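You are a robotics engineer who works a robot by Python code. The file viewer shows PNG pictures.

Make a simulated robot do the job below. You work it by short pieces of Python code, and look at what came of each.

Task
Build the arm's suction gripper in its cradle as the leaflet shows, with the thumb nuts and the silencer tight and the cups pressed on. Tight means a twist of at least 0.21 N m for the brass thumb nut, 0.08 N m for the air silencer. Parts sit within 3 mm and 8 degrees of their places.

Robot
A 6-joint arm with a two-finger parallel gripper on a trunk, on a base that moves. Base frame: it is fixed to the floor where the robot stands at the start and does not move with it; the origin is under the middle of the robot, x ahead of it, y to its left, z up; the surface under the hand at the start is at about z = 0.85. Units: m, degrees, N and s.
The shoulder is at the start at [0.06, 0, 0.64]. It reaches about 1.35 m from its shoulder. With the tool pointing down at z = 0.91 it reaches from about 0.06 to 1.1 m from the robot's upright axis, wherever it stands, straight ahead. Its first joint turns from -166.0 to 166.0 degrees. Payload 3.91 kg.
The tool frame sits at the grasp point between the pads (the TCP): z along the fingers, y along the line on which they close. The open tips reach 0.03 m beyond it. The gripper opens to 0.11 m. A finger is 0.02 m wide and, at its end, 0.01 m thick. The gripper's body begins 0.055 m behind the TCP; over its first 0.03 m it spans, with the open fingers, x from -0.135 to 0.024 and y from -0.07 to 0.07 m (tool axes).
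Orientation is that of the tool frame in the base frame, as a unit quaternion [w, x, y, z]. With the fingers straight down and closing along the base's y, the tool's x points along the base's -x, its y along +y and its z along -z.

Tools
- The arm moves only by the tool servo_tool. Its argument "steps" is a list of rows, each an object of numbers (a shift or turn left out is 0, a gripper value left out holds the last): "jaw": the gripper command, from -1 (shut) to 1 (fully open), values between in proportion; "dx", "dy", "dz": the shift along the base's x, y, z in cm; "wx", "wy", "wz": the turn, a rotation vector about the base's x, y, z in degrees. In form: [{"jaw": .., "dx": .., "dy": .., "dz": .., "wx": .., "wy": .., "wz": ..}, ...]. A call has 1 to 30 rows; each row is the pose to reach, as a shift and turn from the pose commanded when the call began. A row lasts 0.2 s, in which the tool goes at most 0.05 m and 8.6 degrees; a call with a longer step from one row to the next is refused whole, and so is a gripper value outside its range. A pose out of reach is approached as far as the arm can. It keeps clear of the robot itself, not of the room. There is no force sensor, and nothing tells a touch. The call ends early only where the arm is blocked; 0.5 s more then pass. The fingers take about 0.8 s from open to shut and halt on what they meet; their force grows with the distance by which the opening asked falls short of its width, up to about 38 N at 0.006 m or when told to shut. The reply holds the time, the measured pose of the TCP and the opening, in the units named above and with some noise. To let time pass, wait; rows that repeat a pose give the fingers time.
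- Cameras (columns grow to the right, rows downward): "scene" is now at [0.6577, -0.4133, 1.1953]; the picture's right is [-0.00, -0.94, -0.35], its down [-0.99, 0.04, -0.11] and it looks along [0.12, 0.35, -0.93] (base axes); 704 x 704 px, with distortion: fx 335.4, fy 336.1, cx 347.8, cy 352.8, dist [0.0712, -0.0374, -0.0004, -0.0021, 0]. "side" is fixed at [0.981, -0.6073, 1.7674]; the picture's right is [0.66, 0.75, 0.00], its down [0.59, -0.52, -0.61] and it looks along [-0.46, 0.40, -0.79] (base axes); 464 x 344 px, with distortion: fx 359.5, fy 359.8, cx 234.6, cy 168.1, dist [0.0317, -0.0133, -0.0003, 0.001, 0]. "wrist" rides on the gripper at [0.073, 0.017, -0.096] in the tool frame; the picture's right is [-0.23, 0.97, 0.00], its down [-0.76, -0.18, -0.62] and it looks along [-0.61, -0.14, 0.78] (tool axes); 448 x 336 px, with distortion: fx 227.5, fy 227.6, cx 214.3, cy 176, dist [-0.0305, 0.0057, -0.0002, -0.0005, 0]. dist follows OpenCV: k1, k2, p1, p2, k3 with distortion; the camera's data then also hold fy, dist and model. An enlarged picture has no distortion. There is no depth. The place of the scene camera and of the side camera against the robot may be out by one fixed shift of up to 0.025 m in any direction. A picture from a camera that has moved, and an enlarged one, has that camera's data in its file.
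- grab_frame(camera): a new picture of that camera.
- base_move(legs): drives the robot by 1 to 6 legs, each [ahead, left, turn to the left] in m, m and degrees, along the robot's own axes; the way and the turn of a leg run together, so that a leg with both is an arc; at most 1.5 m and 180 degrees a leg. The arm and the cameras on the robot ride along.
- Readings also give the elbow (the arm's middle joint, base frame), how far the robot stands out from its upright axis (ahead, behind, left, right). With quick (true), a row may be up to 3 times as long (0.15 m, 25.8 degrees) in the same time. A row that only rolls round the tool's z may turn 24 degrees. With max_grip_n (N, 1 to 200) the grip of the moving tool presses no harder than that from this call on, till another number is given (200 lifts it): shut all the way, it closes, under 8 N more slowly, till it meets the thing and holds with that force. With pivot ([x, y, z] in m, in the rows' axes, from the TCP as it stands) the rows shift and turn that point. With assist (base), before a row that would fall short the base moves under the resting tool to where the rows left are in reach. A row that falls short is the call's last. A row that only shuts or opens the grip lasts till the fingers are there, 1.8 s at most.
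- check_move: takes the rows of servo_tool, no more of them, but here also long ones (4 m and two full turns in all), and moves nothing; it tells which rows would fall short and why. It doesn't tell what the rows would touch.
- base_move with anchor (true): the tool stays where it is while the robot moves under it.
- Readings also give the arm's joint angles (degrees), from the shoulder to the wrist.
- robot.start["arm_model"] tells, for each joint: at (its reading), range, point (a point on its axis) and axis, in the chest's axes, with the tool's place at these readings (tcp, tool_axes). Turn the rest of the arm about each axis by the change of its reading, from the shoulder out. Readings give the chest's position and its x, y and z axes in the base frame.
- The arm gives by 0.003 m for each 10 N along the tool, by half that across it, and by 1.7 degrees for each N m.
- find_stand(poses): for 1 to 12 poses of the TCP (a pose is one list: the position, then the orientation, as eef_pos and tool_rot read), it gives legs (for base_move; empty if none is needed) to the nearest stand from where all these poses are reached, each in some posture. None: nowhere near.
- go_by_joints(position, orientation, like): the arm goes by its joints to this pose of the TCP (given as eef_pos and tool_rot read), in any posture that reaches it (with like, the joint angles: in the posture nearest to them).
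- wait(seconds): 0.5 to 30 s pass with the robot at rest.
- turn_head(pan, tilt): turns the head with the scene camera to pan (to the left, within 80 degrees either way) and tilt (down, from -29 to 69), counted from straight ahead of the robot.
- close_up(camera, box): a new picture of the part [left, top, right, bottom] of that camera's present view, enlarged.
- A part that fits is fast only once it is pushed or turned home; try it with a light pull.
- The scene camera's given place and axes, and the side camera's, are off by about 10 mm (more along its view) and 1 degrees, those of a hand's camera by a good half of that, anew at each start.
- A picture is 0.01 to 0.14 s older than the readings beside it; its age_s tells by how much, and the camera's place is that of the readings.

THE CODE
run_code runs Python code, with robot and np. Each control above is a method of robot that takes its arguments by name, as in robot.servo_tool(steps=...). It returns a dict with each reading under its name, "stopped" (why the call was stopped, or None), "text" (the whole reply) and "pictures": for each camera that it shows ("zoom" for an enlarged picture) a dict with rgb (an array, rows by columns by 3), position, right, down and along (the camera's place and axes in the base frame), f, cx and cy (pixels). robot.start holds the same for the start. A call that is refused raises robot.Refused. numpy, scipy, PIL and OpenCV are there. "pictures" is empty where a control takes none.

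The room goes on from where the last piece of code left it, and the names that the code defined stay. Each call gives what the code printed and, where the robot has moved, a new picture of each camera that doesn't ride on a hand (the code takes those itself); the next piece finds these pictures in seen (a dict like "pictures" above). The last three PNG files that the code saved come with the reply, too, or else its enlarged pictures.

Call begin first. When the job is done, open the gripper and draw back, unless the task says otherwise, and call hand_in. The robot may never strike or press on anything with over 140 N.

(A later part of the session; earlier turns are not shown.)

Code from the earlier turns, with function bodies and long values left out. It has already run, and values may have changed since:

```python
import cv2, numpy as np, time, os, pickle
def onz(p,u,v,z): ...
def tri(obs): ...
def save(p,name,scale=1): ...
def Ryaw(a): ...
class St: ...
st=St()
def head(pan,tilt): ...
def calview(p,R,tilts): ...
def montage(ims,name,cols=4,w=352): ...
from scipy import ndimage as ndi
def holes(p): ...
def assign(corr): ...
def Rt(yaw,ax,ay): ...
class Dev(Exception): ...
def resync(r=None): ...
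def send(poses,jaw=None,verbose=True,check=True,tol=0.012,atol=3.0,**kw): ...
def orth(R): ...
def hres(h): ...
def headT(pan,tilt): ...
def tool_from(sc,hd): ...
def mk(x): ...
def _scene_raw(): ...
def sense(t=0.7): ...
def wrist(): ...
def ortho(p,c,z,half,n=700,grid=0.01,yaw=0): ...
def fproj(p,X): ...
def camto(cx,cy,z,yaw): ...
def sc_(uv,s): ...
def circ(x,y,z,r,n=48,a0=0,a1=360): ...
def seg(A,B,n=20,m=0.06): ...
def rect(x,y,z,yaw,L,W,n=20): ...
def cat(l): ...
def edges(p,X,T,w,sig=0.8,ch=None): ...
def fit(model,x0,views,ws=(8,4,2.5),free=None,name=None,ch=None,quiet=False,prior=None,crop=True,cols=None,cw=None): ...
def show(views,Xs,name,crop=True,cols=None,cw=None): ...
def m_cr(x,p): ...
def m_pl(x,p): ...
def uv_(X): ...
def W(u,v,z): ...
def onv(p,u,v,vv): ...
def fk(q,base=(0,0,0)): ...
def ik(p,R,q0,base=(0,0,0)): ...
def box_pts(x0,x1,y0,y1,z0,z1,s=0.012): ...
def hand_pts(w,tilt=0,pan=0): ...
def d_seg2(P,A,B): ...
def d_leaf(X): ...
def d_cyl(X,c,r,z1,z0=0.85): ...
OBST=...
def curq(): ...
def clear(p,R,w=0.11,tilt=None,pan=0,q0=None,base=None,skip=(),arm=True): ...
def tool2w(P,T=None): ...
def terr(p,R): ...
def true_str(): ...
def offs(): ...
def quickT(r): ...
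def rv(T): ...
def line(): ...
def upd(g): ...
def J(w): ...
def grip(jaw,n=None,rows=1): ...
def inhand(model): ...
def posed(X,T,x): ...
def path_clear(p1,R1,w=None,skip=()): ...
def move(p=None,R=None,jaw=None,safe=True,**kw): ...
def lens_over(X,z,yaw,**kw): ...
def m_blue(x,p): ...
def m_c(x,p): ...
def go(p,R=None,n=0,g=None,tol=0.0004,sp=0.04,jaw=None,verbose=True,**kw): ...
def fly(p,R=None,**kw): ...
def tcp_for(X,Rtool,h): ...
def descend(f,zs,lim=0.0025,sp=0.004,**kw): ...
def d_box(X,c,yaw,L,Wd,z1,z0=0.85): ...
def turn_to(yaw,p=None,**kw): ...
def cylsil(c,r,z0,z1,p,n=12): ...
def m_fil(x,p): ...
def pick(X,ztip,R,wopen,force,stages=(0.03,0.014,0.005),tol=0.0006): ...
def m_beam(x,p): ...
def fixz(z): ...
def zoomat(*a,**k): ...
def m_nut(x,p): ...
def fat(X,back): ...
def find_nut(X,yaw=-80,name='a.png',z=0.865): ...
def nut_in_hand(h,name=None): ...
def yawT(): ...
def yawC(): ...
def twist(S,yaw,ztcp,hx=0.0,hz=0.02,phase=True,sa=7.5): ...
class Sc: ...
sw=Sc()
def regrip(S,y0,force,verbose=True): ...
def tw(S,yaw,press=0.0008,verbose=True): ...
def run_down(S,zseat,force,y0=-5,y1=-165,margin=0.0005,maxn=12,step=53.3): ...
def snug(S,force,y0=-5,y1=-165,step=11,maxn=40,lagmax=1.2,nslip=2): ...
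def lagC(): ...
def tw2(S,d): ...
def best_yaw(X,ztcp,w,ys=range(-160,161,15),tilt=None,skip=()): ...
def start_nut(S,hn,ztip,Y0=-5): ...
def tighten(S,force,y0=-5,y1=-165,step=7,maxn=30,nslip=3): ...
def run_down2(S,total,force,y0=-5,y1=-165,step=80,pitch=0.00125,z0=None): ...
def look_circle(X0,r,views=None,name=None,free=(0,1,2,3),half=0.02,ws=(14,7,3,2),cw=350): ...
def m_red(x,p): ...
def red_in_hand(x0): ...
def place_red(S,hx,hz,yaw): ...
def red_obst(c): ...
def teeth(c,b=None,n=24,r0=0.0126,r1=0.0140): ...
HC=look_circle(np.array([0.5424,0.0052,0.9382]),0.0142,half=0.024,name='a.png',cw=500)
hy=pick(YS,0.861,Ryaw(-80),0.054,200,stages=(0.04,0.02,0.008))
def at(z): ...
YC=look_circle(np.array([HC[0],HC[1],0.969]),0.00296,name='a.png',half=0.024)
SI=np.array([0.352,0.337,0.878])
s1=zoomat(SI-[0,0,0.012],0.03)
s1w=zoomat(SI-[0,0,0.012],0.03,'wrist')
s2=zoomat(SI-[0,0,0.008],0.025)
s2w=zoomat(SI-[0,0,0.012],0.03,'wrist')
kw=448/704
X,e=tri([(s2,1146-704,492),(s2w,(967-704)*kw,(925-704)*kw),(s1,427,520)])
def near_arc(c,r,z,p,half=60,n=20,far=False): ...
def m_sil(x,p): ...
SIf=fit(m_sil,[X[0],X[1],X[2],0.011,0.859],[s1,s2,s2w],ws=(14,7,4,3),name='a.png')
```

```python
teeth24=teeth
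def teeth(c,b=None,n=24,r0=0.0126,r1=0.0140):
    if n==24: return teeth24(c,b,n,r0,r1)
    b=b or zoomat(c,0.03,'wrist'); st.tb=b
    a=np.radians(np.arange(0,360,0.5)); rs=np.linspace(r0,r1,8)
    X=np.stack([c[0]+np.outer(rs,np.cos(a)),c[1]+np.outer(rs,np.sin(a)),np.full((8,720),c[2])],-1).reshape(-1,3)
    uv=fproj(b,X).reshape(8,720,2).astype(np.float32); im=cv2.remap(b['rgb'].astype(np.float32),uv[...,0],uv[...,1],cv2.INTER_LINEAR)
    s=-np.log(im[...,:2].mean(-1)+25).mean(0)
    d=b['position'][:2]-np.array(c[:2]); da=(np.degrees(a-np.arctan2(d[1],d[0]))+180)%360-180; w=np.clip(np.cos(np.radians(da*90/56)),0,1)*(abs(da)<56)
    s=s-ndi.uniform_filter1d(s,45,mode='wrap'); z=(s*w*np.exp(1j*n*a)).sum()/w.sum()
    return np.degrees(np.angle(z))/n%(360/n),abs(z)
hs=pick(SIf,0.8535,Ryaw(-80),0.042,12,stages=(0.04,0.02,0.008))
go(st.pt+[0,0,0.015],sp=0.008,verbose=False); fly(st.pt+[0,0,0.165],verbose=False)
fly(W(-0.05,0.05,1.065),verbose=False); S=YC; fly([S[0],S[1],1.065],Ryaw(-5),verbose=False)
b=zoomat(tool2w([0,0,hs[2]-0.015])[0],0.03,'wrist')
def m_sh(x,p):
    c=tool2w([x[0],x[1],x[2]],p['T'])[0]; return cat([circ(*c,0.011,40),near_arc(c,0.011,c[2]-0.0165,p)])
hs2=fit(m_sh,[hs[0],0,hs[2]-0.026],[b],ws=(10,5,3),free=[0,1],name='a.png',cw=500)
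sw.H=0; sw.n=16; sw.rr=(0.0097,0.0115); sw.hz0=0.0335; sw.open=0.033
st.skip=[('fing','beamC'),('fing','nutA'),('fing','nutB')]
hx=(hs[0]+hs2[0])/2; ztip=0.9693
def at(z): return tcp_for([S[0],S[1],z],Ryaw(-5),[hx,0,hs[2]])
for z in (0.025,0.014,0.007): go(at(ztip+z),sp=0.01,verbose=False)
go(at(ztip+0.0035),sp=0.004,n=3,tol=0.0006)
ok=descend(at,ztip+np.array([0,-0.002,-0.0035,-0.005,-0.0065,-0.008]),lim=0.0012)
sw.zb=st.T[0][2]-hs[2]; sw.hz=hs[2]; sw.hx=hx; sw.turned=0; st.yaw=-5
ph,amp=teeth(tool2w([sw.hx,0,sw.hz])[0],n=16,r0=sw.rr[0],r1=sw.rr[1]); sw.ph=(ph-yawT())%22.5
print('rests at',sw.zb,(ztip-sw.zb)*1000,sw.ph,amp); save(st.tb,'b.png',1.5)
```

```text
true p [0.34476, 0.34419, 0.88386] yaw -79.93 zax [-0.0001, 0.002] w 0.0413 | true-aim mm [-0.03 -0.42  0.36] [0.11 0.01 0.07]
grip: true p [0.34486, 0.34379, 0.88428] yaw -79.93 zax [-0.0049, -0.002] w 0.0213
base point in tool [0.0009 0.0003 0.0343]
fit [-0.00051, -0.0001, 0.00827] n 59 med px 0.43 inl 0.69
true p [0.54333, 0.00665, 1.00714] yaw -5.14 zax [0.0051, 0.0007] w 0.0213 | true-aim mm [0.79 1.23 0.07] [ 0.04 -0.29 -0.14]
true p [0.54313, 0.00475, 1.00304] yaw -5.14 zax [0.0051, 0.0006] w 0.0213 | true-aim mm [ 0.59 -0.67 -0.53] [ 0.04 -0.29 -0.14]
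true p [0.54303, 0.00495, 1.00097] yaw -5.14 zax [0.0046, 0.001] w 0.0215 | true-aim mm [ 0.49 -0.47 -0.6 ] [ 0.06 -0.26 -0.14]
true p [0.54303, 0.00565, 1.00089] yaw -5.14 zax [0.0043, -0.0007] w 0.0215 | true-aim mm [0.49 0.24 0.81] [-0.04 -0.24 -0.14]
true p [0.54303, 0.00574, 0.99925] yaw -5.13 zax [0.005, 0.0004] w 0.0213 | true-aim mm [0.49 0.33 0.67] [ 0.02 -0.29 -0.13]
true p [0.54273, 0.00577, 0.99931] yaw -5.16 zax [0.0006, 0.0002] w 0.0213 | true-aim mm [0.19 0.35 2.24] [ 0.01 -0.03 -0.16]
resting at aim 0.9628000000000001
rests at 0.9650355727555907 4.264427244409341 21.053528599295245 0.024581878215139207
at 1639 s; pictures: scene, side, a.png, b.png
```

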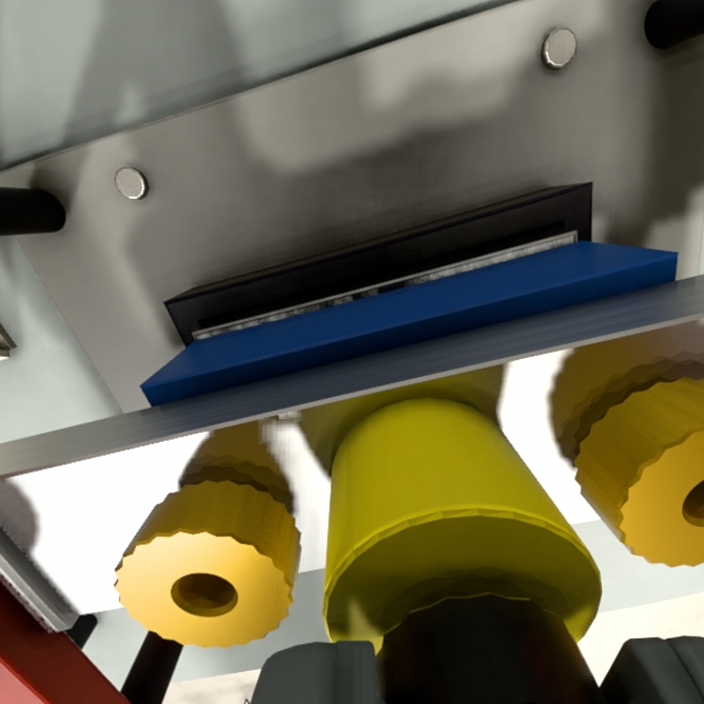

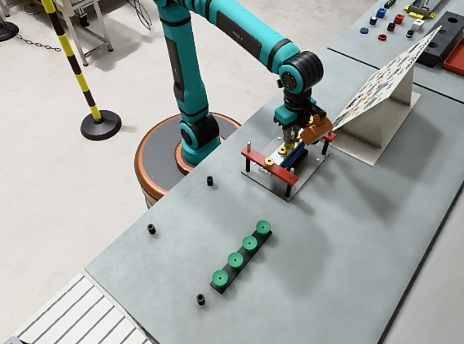

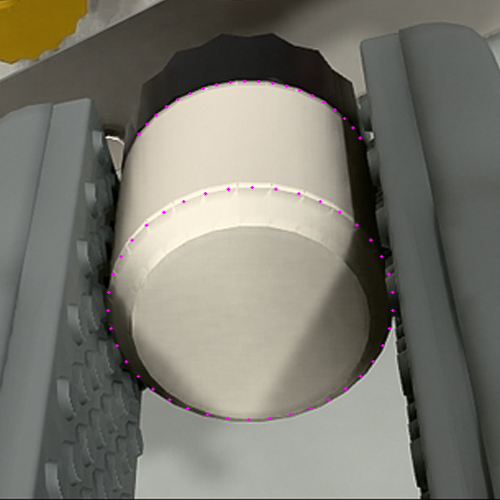

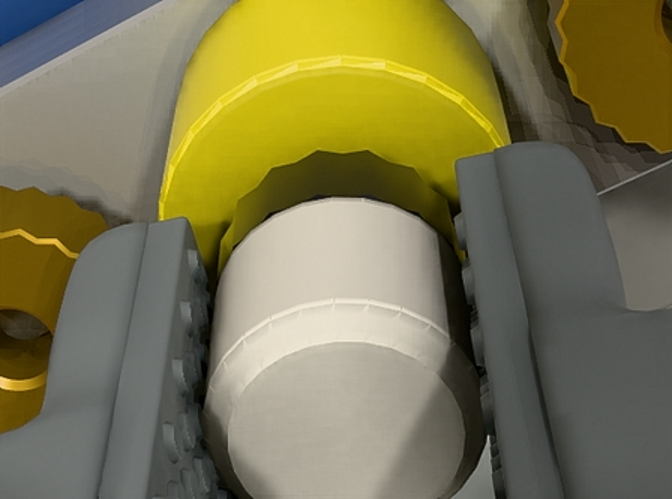

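```python
z0s=sw.zb
for k in range(3):
    if st.yaw<=-160: regrip(S,-5,12)
    while st.yaw>-164: tw(S,max(-165,st.yaw-53.3),press=0.001 if k==0 else 0.0005)
save(st.tb,'b.png',1.5)
```

```text
yaw -58.3 lag 0.11 slip 1.0 zb 0.96483 (+0.8) xy [-0.1  0.3] w 0.0213 turned 52 amp 0.016
 yaw -111.6 lag 0.11 slip 4.6 zb 0.96457 (+0.7) xy [-0.3 -0. ] w 0.0213 turned 101 amp 0.026
 yaw -164.9 lag -0.12 slip 5.4 zb 0.96455 (+1.0) xy [0.1 0.4] w 0.0213 turned 149 amp 0.019
regrip h [-0.22 -0.38 33.04] w 0.0209 lag 0.00 ph 19.1
 yaw -58.3 lag 0.08 slip 0.8 zb 0.96448 (+0.4) xy [ 0.5 -0.8] w 0.0209 turned 201 amp 0.013
 yaw -111.6 lag 0.11 slip 4.9 zb 0.96453 (+0.6) xy [0.2 0.4] w 0.0209 turned 250 amp 0.023
 yaw -164.9 lag -0.16 slip 4.9 zb 0.96446 (+0.4) xy [ 0.3 -0.8] w 0.0209 turned 298 amp 0.021
regrip h [ 0.27 -0.32 33.14] w 0.0212 lag 0.26 ph 15.6
 yaw -58.3 lag 0.18 slip 1.4 zb 0.96475 (+0.8) xy [-0.4  0. ] w 0.0212 turned 350 amp 0.015
 yaw -111.6 lag -0.22 slip 5.3 zb 0.96471 (+0.5) xy [-0.8  0.9] w 0.0212 turned 398 amp 0.031
 yaw -164.9 lag -0.02 slip 2.6 zb 0.96436 (+0.2) xy [0.2 0.3] w 0.0212 turned 449 amp 0.016
at 1677 s; pictures: scene, side, b.png
```

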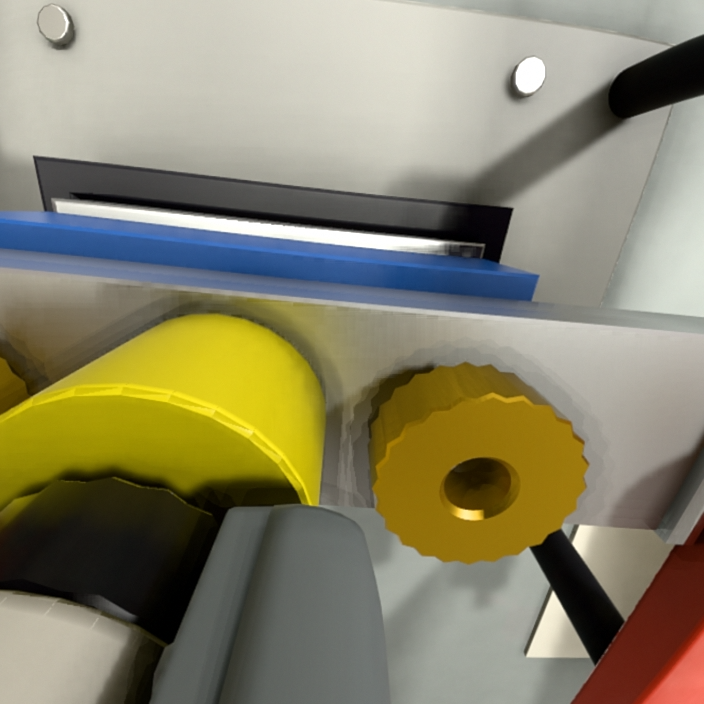

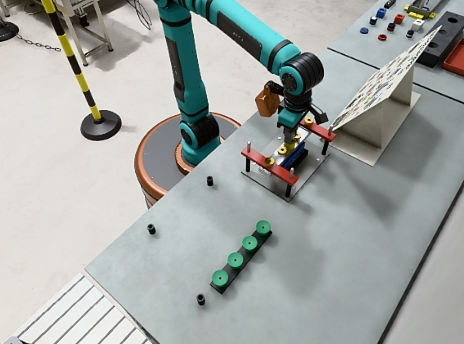

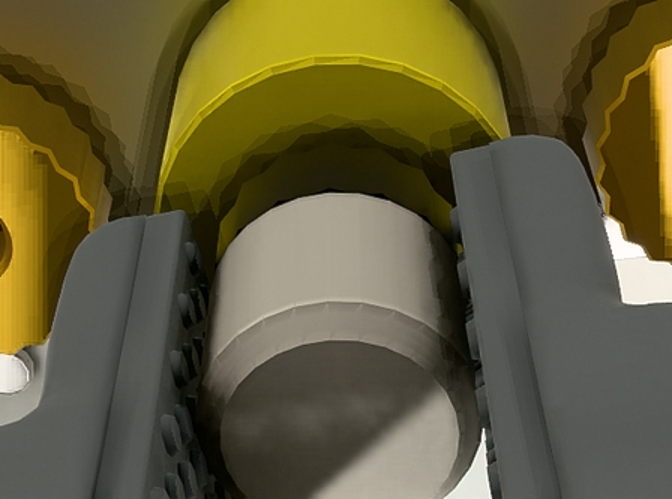

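```python
def sil_height(name='a.png'):
    st.last=robot.servo_tool(steps=[{'jaw':J(0.036)}]*2)
    go([S[0],S[1],1.03],g=0,sp=0.01,verbose=False); go([S[0],S[1],1.04],Ryaw(-5),verbose=False); st.yaw=-5
    a=zoomat([S[0],S[1],0.976],0.026); b=zoomat([S[0],S[1],0.976],0.03,'wrist')
    return fit(m_sil,[S[0],S[1],0.9895,0.01096,0.973],[a,b],ws=(20,10,5,3),free=[0,1,2,4],name=name)
sh=sil_height()
go([S[0]-0.03,S[1],1.04],verbose=False); head(0,20); go([S[0]-0.03,S[1],1.03],verbose=False)
save(zoomat([S[0],S[1],0.968],0.025),'b.png')
```

```text
fit [0.54256, 0.00559, 0.99113, 0.01096, 0.97471] n 110 med px 0.63 inl 0.62
at 1689 s; pictures: scene, side, a.png, b.png
```

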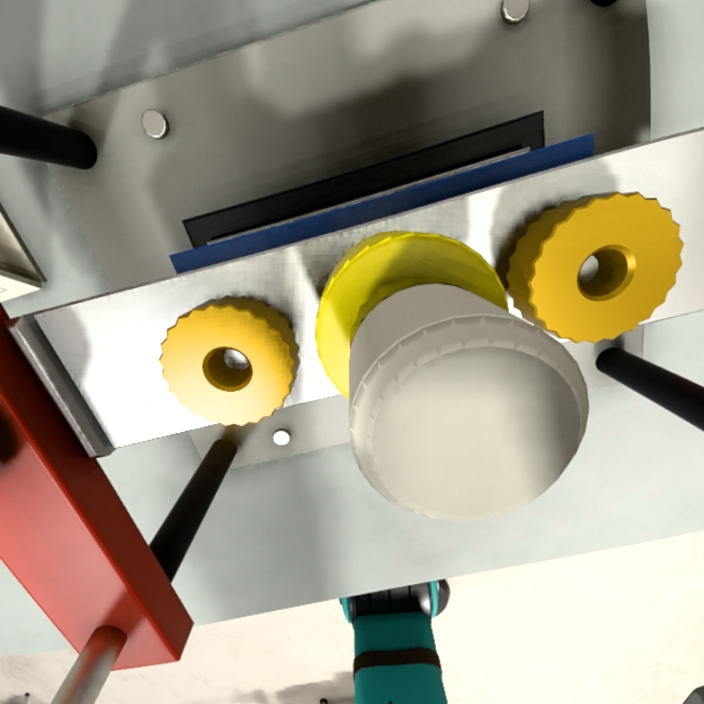

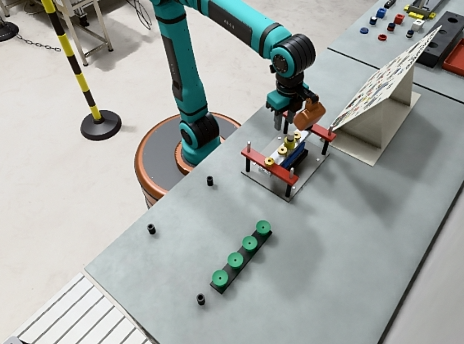

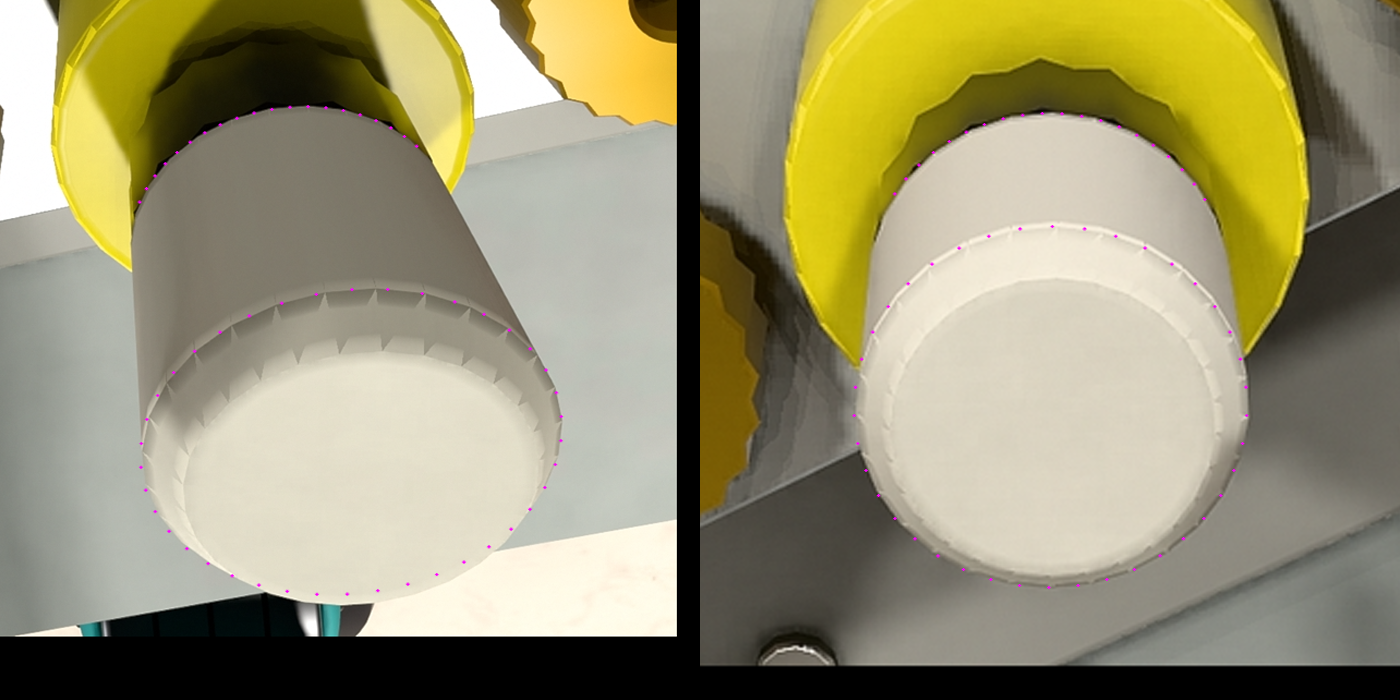

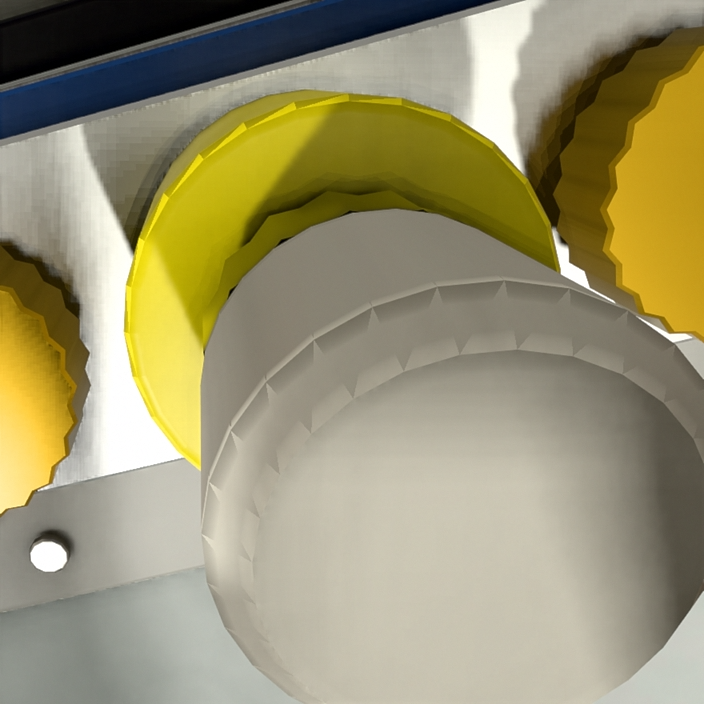

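```python
S=np.array([0.5425,0.0055,0]); head(0,22)
def sil_grip(force,y0=-5):
    sw.zb=sh[2]-0.026
    go([S[0],S[1],sw.zb+0.05],Ryaw(y0),verbose=False,sp=0.01); st.yaw=y0; regrip(S,y0,force)
sil_grip(20); ims=[st.tb]
for d in (5,5,5,11,45,45,44):
    tw(S,st.yaw-d,press=0.001); ims.append(st.tb)
montage(ims,'b.png',4,400)
sh=sil_height()
```

```text
regrip h [-0.08 -0.27 33.24] w 0.0211 lag 0.22 ph 10.5
 yaw -10.0 lag -0.05 slip -0.3 zb 0.96514 (+1.0) xy [-0.1  0.4] w 0.0211 turned 454 amp 0.020
 yaw -15.0 lag -0.16 slip 0.2 zb 0.96512 (+1.0) xy [-0.1  0.3] w 0.0211 turned 459 amp 0.016
 yaw -20.0 lag -0.32 slip 0.5 zb 0.96533 (+1.2) xy [-0.   0.8] w 0.0211 turned 463 amp 0.011
 yaw -31.0 lag -0.20 slip 0.4 zb 0.96530 (+1.0) xy [0.3 0.7] w 0.0211 turned 474 amp 0.014
 yaw -76.0 lag -0.23 slip 6.5 zb 0.96521 (+0.9) xy [ 0.4 -0.4] w 0.0211 turned 513 amp 0.003
 yaw -121.0 lag 0.08 slip 3.3 zb 0.96536 (+1.2) xy [0.6 0.4] w 0.0211 turned 554 amp 0.025
 yaw -165.0 lag -0.07 slip 1.4 zb 0.96602 (+1.7) xy [0.4 0.3] w 0.0211 turned 597 amp 0.022
fit [0.54199, 0.00556, 0.99103, 0.01096, 0.97463] n 111 med px 0.72 inl 0.69
at 1718 s; pictures: scene, side, b.png, a.png
```

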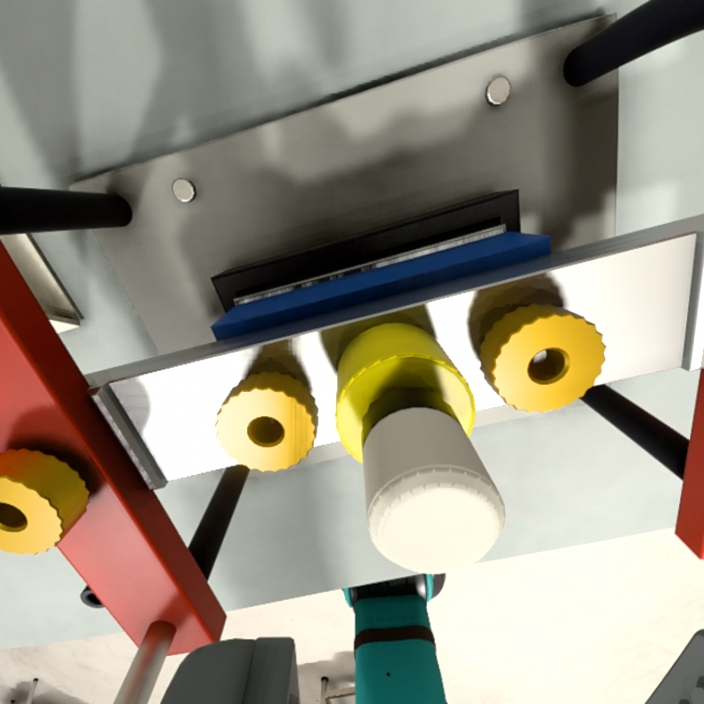

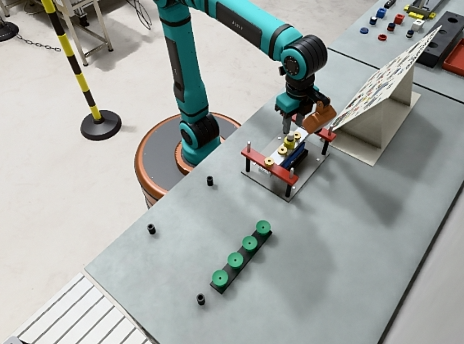

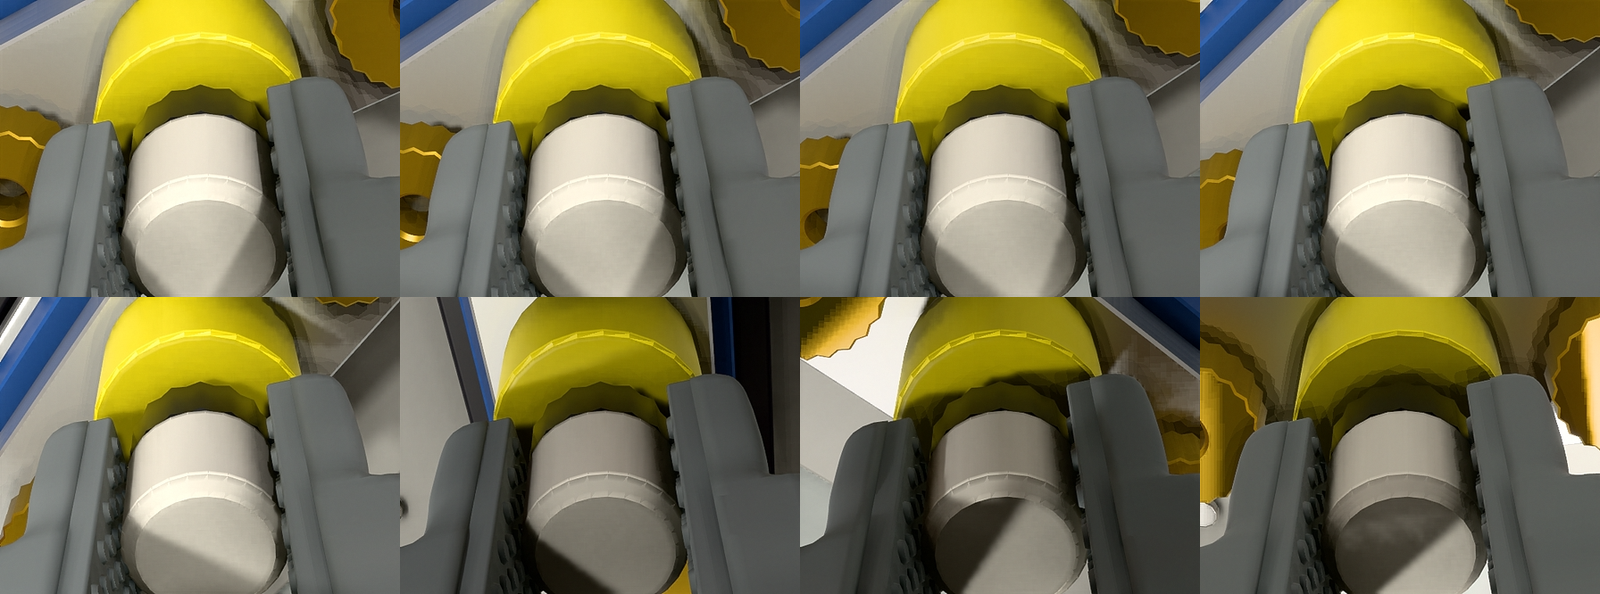

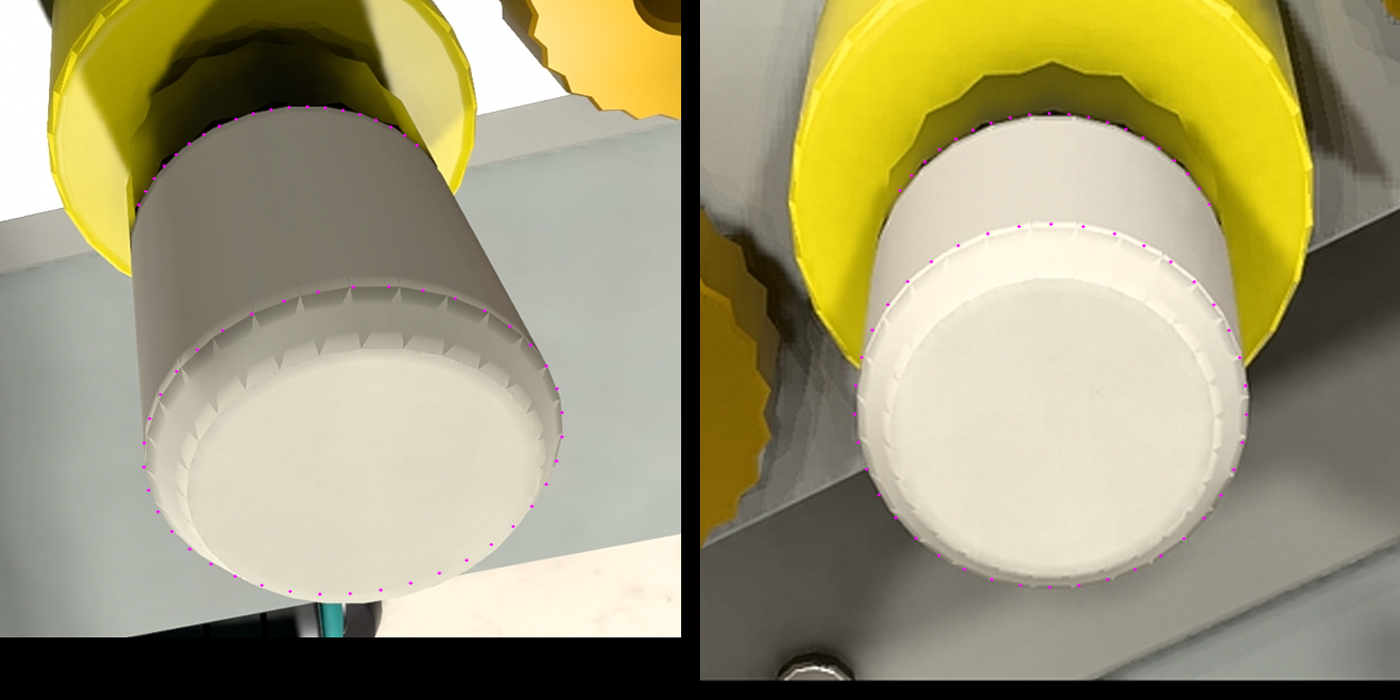

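```python
OBST['yel']=lambda X:np.minimum(d_cyl(X,S,0.017,0.9625,0.94),d_cyl(X,S,0.011,0.993,0.96))
st.skip=[]
fly([S[0],S[1],1.06],verbose=False); fly(W(0.22,-0.13,1.06),Ryaw(100),verbose=False); head(72,0)
print(clear(W(0.27,-0.10,0.892),Ryaw(100),0.036,0,pan=72,skip=[('fing','table')])[0])
fly(W(0.27,-0.10,0.95)); go(W(0.27,-0.10,0.892),sp=0.015); print(uv_(st.sc['position']))
sv=zoomat([S[0],S[1],0.968],0.024); save(sv,'a.png',1.4)
```

```text
[(0.0946, 'head', 'table'), (0.096, 'body', 'table'), (0.1057, 'body', 'redD'), (0.1079, 'upper', 'table')]
true p [0.8233, -0.0465, 0.95009] yaw 99.96 zax [-0.0044, 0.0098] w 0.0359 | true-aim mm [-1.55  0.4   0.09] [ 0.56  0.25 -0.04]
true p [0.8246, -0.04782, 0.89241] yaw 99.95 zax [-0.0043, 0.0098] w 0.0359 | true-aim mm [-0.25 -0.91  0.41] [ 0.56  0.24 -0.05]
[0.1475 0.0083 0.9685]
at 1729 s; pictures: scene, side, a.png
```

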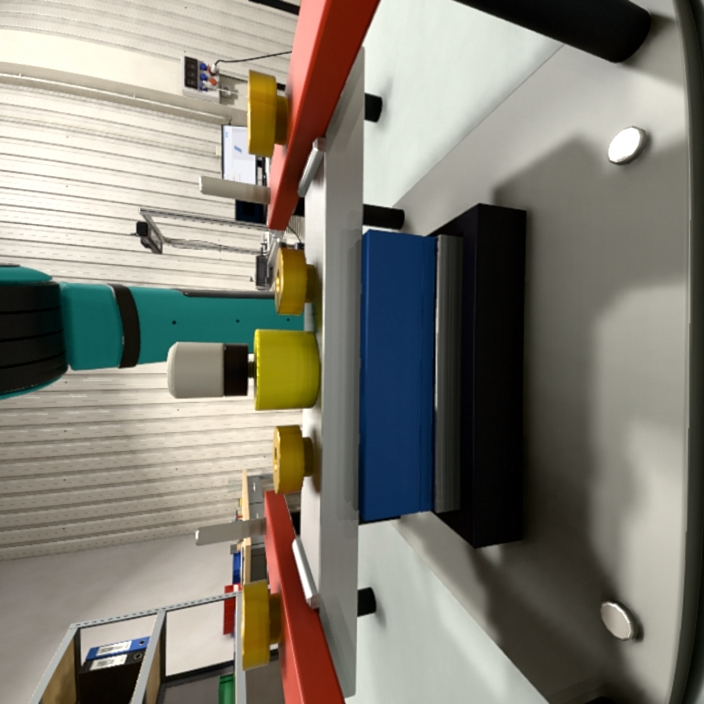

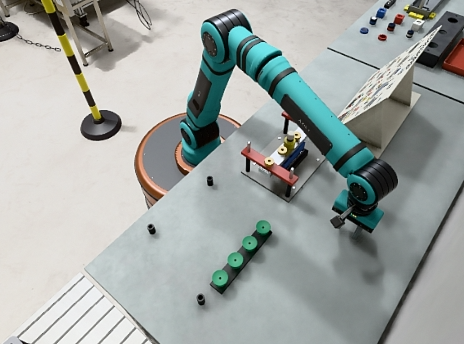

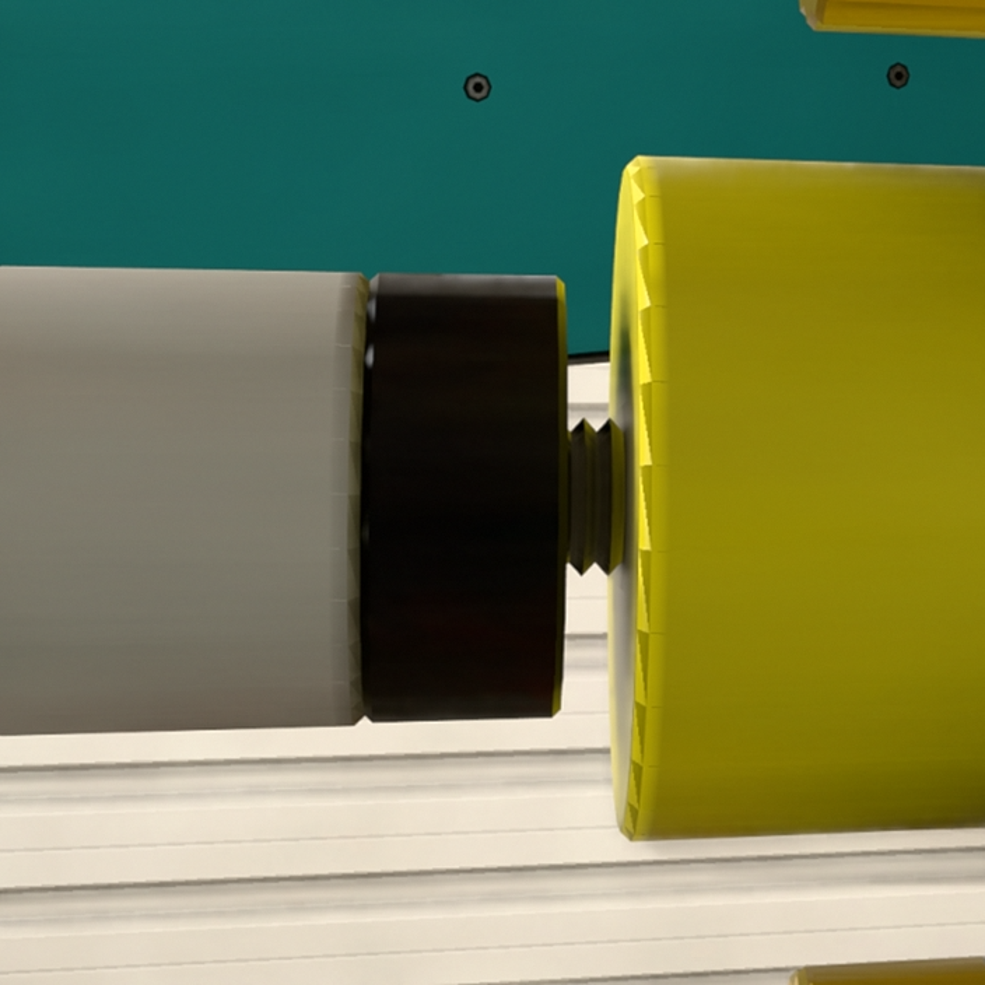

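```python
SV=[sv]
def to_side():
    st.skip=[]; fly([st.pt[0],st.pt[1],1.08],verbose=False); fly(W(0.22,-0.13,1.08),verbose=False); turn_to(100,verbose=False); head(72,0)
    fly(W(0.27,-0.10,0.95),verbose=False); go(W(0.27,-0.10,0.892),sp=0.015,verbose=False)
def from_side():
    fly(W(0.22,-0.13,1.08),verbose=False); head(0,22); turn_to(-5,verbose=False)
from_side(); fly([S[0],S[1],1.06],verbose=False)
st.skip=[('fing','beamC'),('fing','nutA'),('fing','nutB'),('fing','yel')]
for z in (1.04,1.03,1.02): go([S[0],S[1],z],sp=0.008)
sil_grip(28); sw.turned=0; zb0=sw.zb
def tz(d,zaim):
    st.yaw-=d; R=Ryaw(st.yaw); p=np.array([S[0],S[1],zaim])-R.apply([sw.hx,0,0]); dp,dR=st.off
    move(p+dp,dR*R,verbose=False,sa=7.5); st.Rt=R; st.pt=p; sense(0); l0=lagC(); sense(0.6); sw.turned+=d
    print(' yaw %.0f turned %.0f lag %.2f -> %.2f zb %.5f (+%.2f) xy %s w %.4f'%(st.yaw,sw.turned,l0,lagC(),st.T[0][2]-sw.hz,(st.T[0][2]-zaim)*1000,np.round((st.T[0]-p)[:2]*1000,1),st.last['width']))
za=st.T[0][2]-0.0025
tz(0,za)
for k in range(8): tz(20,za)
sh=sil_height()
```

```text
true p [0.54227, 0.00406, 1.0401] yaw -4.99 zax [0.0022, -0.005] w 0.0359 | true-aim mm [-0.23 -1.44  0.1 ] [-0.29 -0.13  0.01]
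true p [0.54247, 0.00505, 1.0301] yaw -4.99 zax [0.0022, -0.005] w 0.0359 | true-aim mm [-0.03 -0.45  0.1 ] [-0.29 -0.12  0.01]
true p [0.54257, 0.00535, 1.0209] yaw -4.99 zax [0.0022, -0.005] w 0.0359 | true-aim mm [ 0.07 -0.15  0.9 ] [-0.29 -0.13  0.01]
regrip h [ 0.14  0.17 33.61] w 0.0207 lag 0.00 ph 8.4
 yaw -5 turned 0 lag 0.17 -> 0.17 zb 0.96498 (+2.45) xy [-0.1 -0.2] w 0.0207
 yaw -25 turned 20 lag 0.38 -> 0.34 zb 0.96496 (+2.42) xy [-0.2 -0.5] w 0.0207
 yaw -45 turned 40 lag 0.13 -> 0.09 zb 0.96485 (+2.31) xy [-0.1 -0.5] w 0.0207
 yaw -65 turned 60 lag 0.31 -> 0.28 zb 0.96489 (+2.36) xy [ 0.1 -0.6] w 0.0207
 yaw -85 turned 80 lag 0.24 -> 0.21 zb 0.96483 (+2.30) xy [ 0.3 -0.5] w 0.0207
 yaw -105 turned 100 lag 0.50 -> 0.45 zb 0.96469 (+2.16) xy [-0.  -0.5] w 0.0207
 yaw -125 turned 120 lag 0.37 -> 0.32 zb 0.96473 (+2.19) xy [ 0.1 -0.5] w 0.0207
 yaw -145 turned 140 lag 0.30 -> 0.25 zb 0.96468 (+2.14) xy [-0.2 -1. ] w 0.0207
 yaw -165 turned 160 lag 0.19 -> 0.12 zb 0.96466 (+2.13) xy [ 0.6 -0.4] w 0.0207
fit [0.54265, 0.00536, 0.99053, 0.01096, 0.97406] n 114 med px 0.59 inl 0.68
at 1775 s; pictures: scene, side, a.png
```

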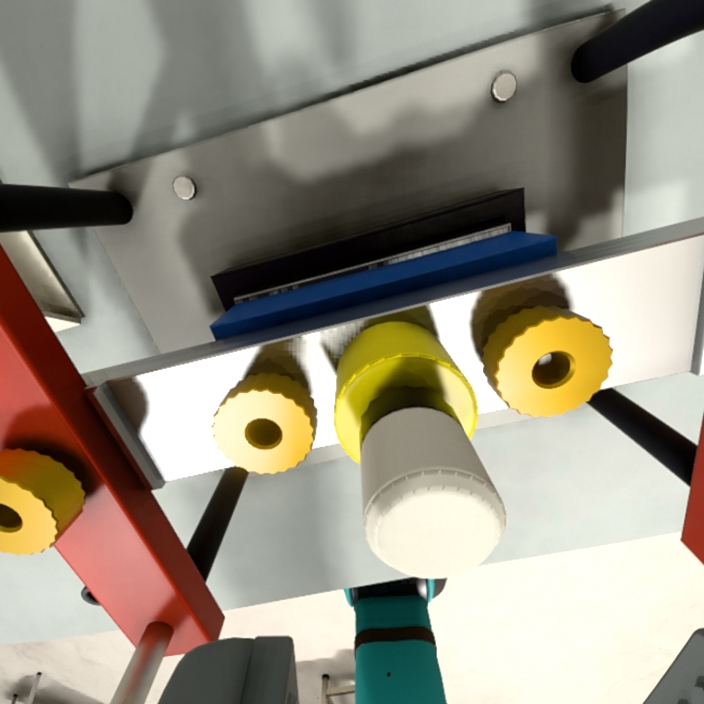

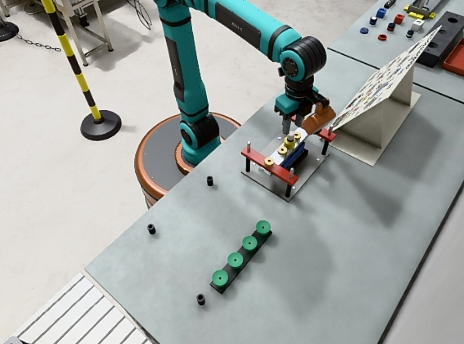

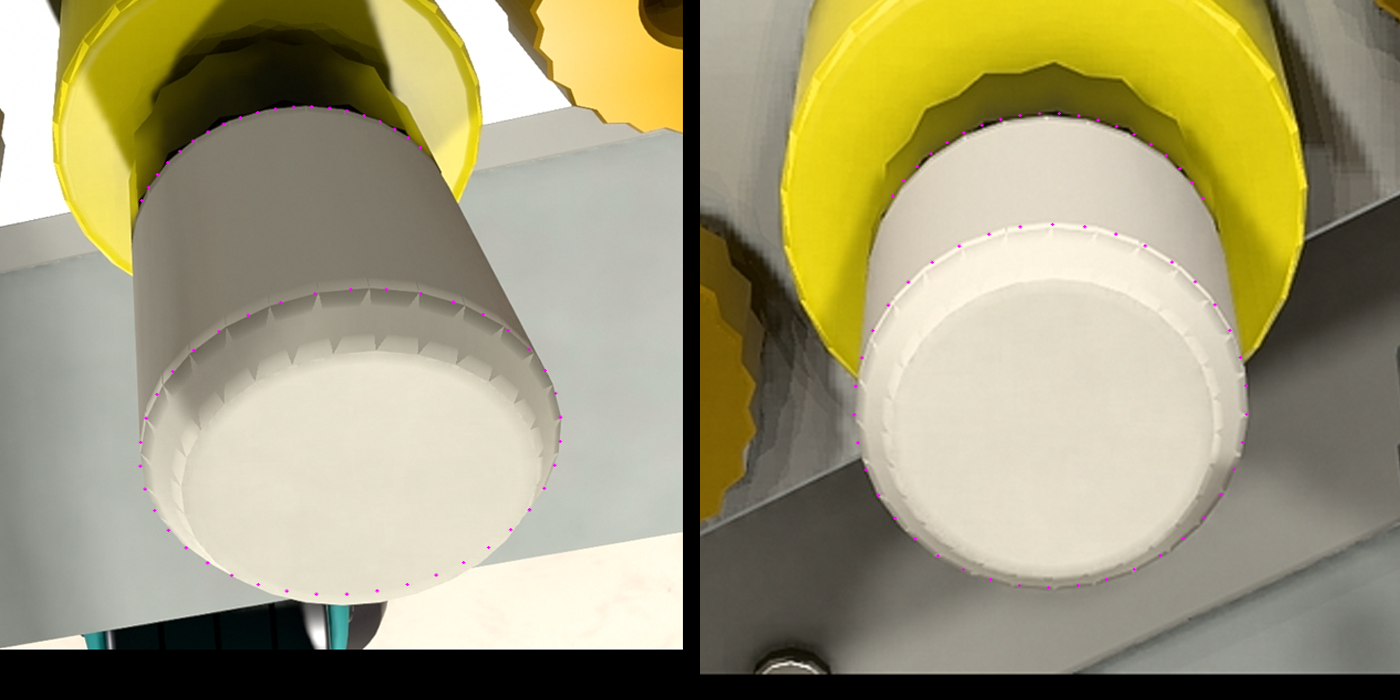

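```python
import inspect
print(sh)
sil_grip(28); za=st.T[0][2]-0.0025
tz(0,za)
for k in range(8): tz(20,za)
sh=sil_height(); print(sh)
```

```text
[0.5426 0.0054 0.9905 0.011  0.9741]
regrip h [ 0.2   0.11 34.44] w 0.021 lag -0.21 ph 5.8
 yaw -5 turned 160 lag -0.07 -> -0.07 zb 0.96449 (+2.46) xy [ 0.3 -0.2] w 0.0210
 yaw -25 turned 180 lag 0.18 -> 0.23 zb 0.96443 (+2.41) xy [ 0.4 -0.3] w 0.0210
 yaw -45 turned 200 lag 0.21 -> 0.15 zb 0.96442 (+2.39) xy [ 0.1 -0.7] w 0.0210
 yaw -65 turned 220 lag 0.37 -> 0.31 zb 0.96435 (+2.32) xy [-0.1  0. ] w 0.0210
 yaw -85 turned 240 lag 0.16 -> 0.11 zb 0.96422 (+2.20) xy [-0.  0.] w 0.0210
 yaw -105 turned 260 lag 0.18 -> 0.13 zb 0.96423 (+2.20) xy [-0.4 -0.3] w 0.0210
 yaw -125 turned 280 lag 0.42 -> 0.31 zb 0.96426 (+2.23) xy [ 0.1 -0.4] w 0.0210
 yaw -145 turned 300 lag 0.14 -> 0.06 zb 0.96402 (+2.00) xy [-0.3 -0.3] w 0.0210
 yaw -165 turned 320 lag 0.34 -> 0.19 zb 0.96387 (+1.85) xy [-0.2 -0.3] w 0.0210
fit [0.54162, 0.00495, 0.98987, 0.01096, 0.9734] n 113 med px 0.53 inl 0.71
[0.5416 0.005  0.9899 0.011  0.9734]
at 1807 s; pictures: scene, side, a.png
```

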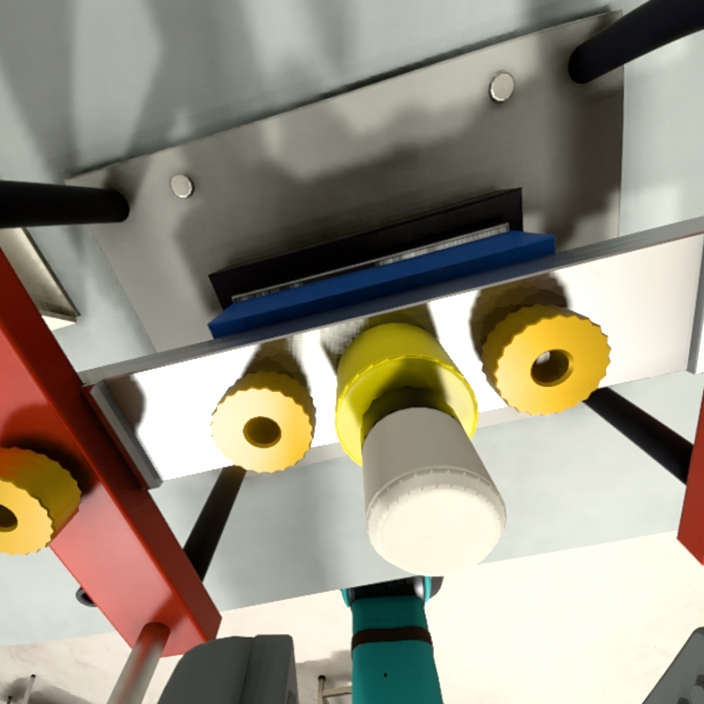

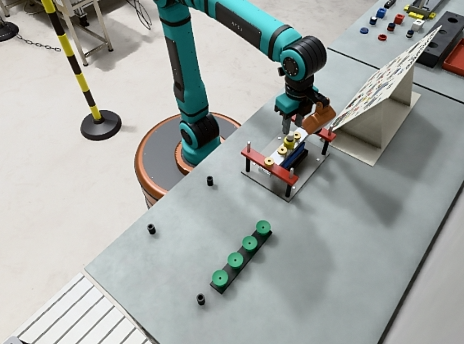

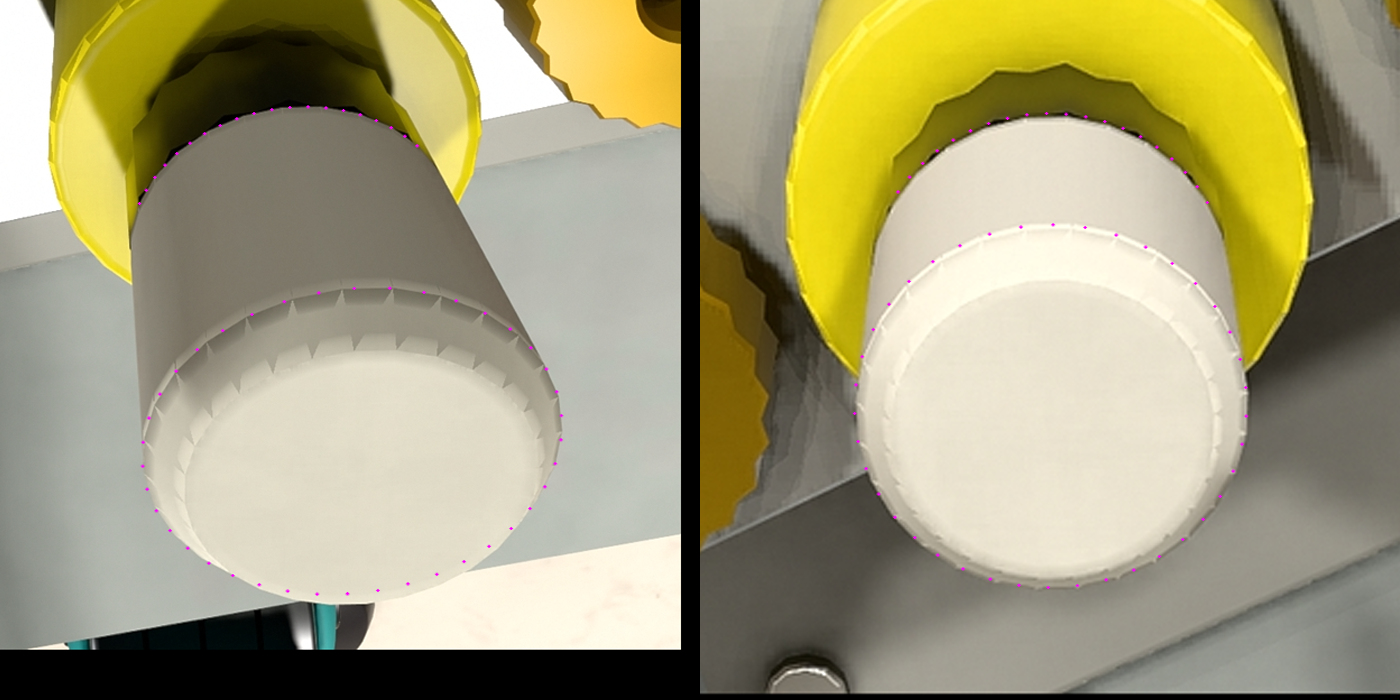

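```python
S=np.array([0.5419,0.0051])
sil_grip(28); za=st.T[0][2]-0.002
tz(0,za)
for k in range(8): tz(20,za)
sh=sil_height(); print(sh)
```

```text
regrip h [ 0.54 -0.29 32.88] w 0.0205 lag -0.26 ph 5.0
 yaw -5 turned 320 lag 0.14 -> 0.14 zb 0.96381 (+1.93) xy [ 0.4 -0. ] w 0.0205
 yaw -25 turned 340 lag 0.33 -> 0.30 zb 0.96364 (+1.77) xy [0.4 0.1] w 0.0205
 yaw -45 turned 360 lag 0.26 -> 0.21 zb 0.96362 (+1.74) xy [0.8 0.3] w 0.0205
 yaw -65 turned 380 lag 0.21 -> 0.13 zb 0.96358 (+1.71) xy [0.9 0.8] w 0.0205
 yaw -85 turned 400 lag 0.37 -> 0.34 zb 0.96342 (+1.54) xy [0.7 0.6] w 0.0205
 yaw -105 turned 420 lag 0.20 -> 0.24 zb 0.96345 (+1.57) xy [0.7 0.1] w 0.0205
 yaw -125 turned 440 lag 0.24 -> 0.17 zb 0.96339 (+1.52) xy [0.6 0.3] w 0.0205
 yaw -145 turned 460 lag 0.34 -> 0.33 zb 0.96323 (+1.36) xy [ 0.2 -0.1] w 0.0205
 yaw -165 turned 480 lag 0.11 -> 0.05 zb 0.96320 (+1.32) xy [ 0.7 -0.1] w 0.0205
fit [0.54167, 0.00484, 0.98935, 0.01096, 0.97289] n 112 med px 0.55 inl 0.72
[0.5417 0.0048 0.9893 0.011  0.9729]
at 1837 s; pictures: scene, side, a.png
```

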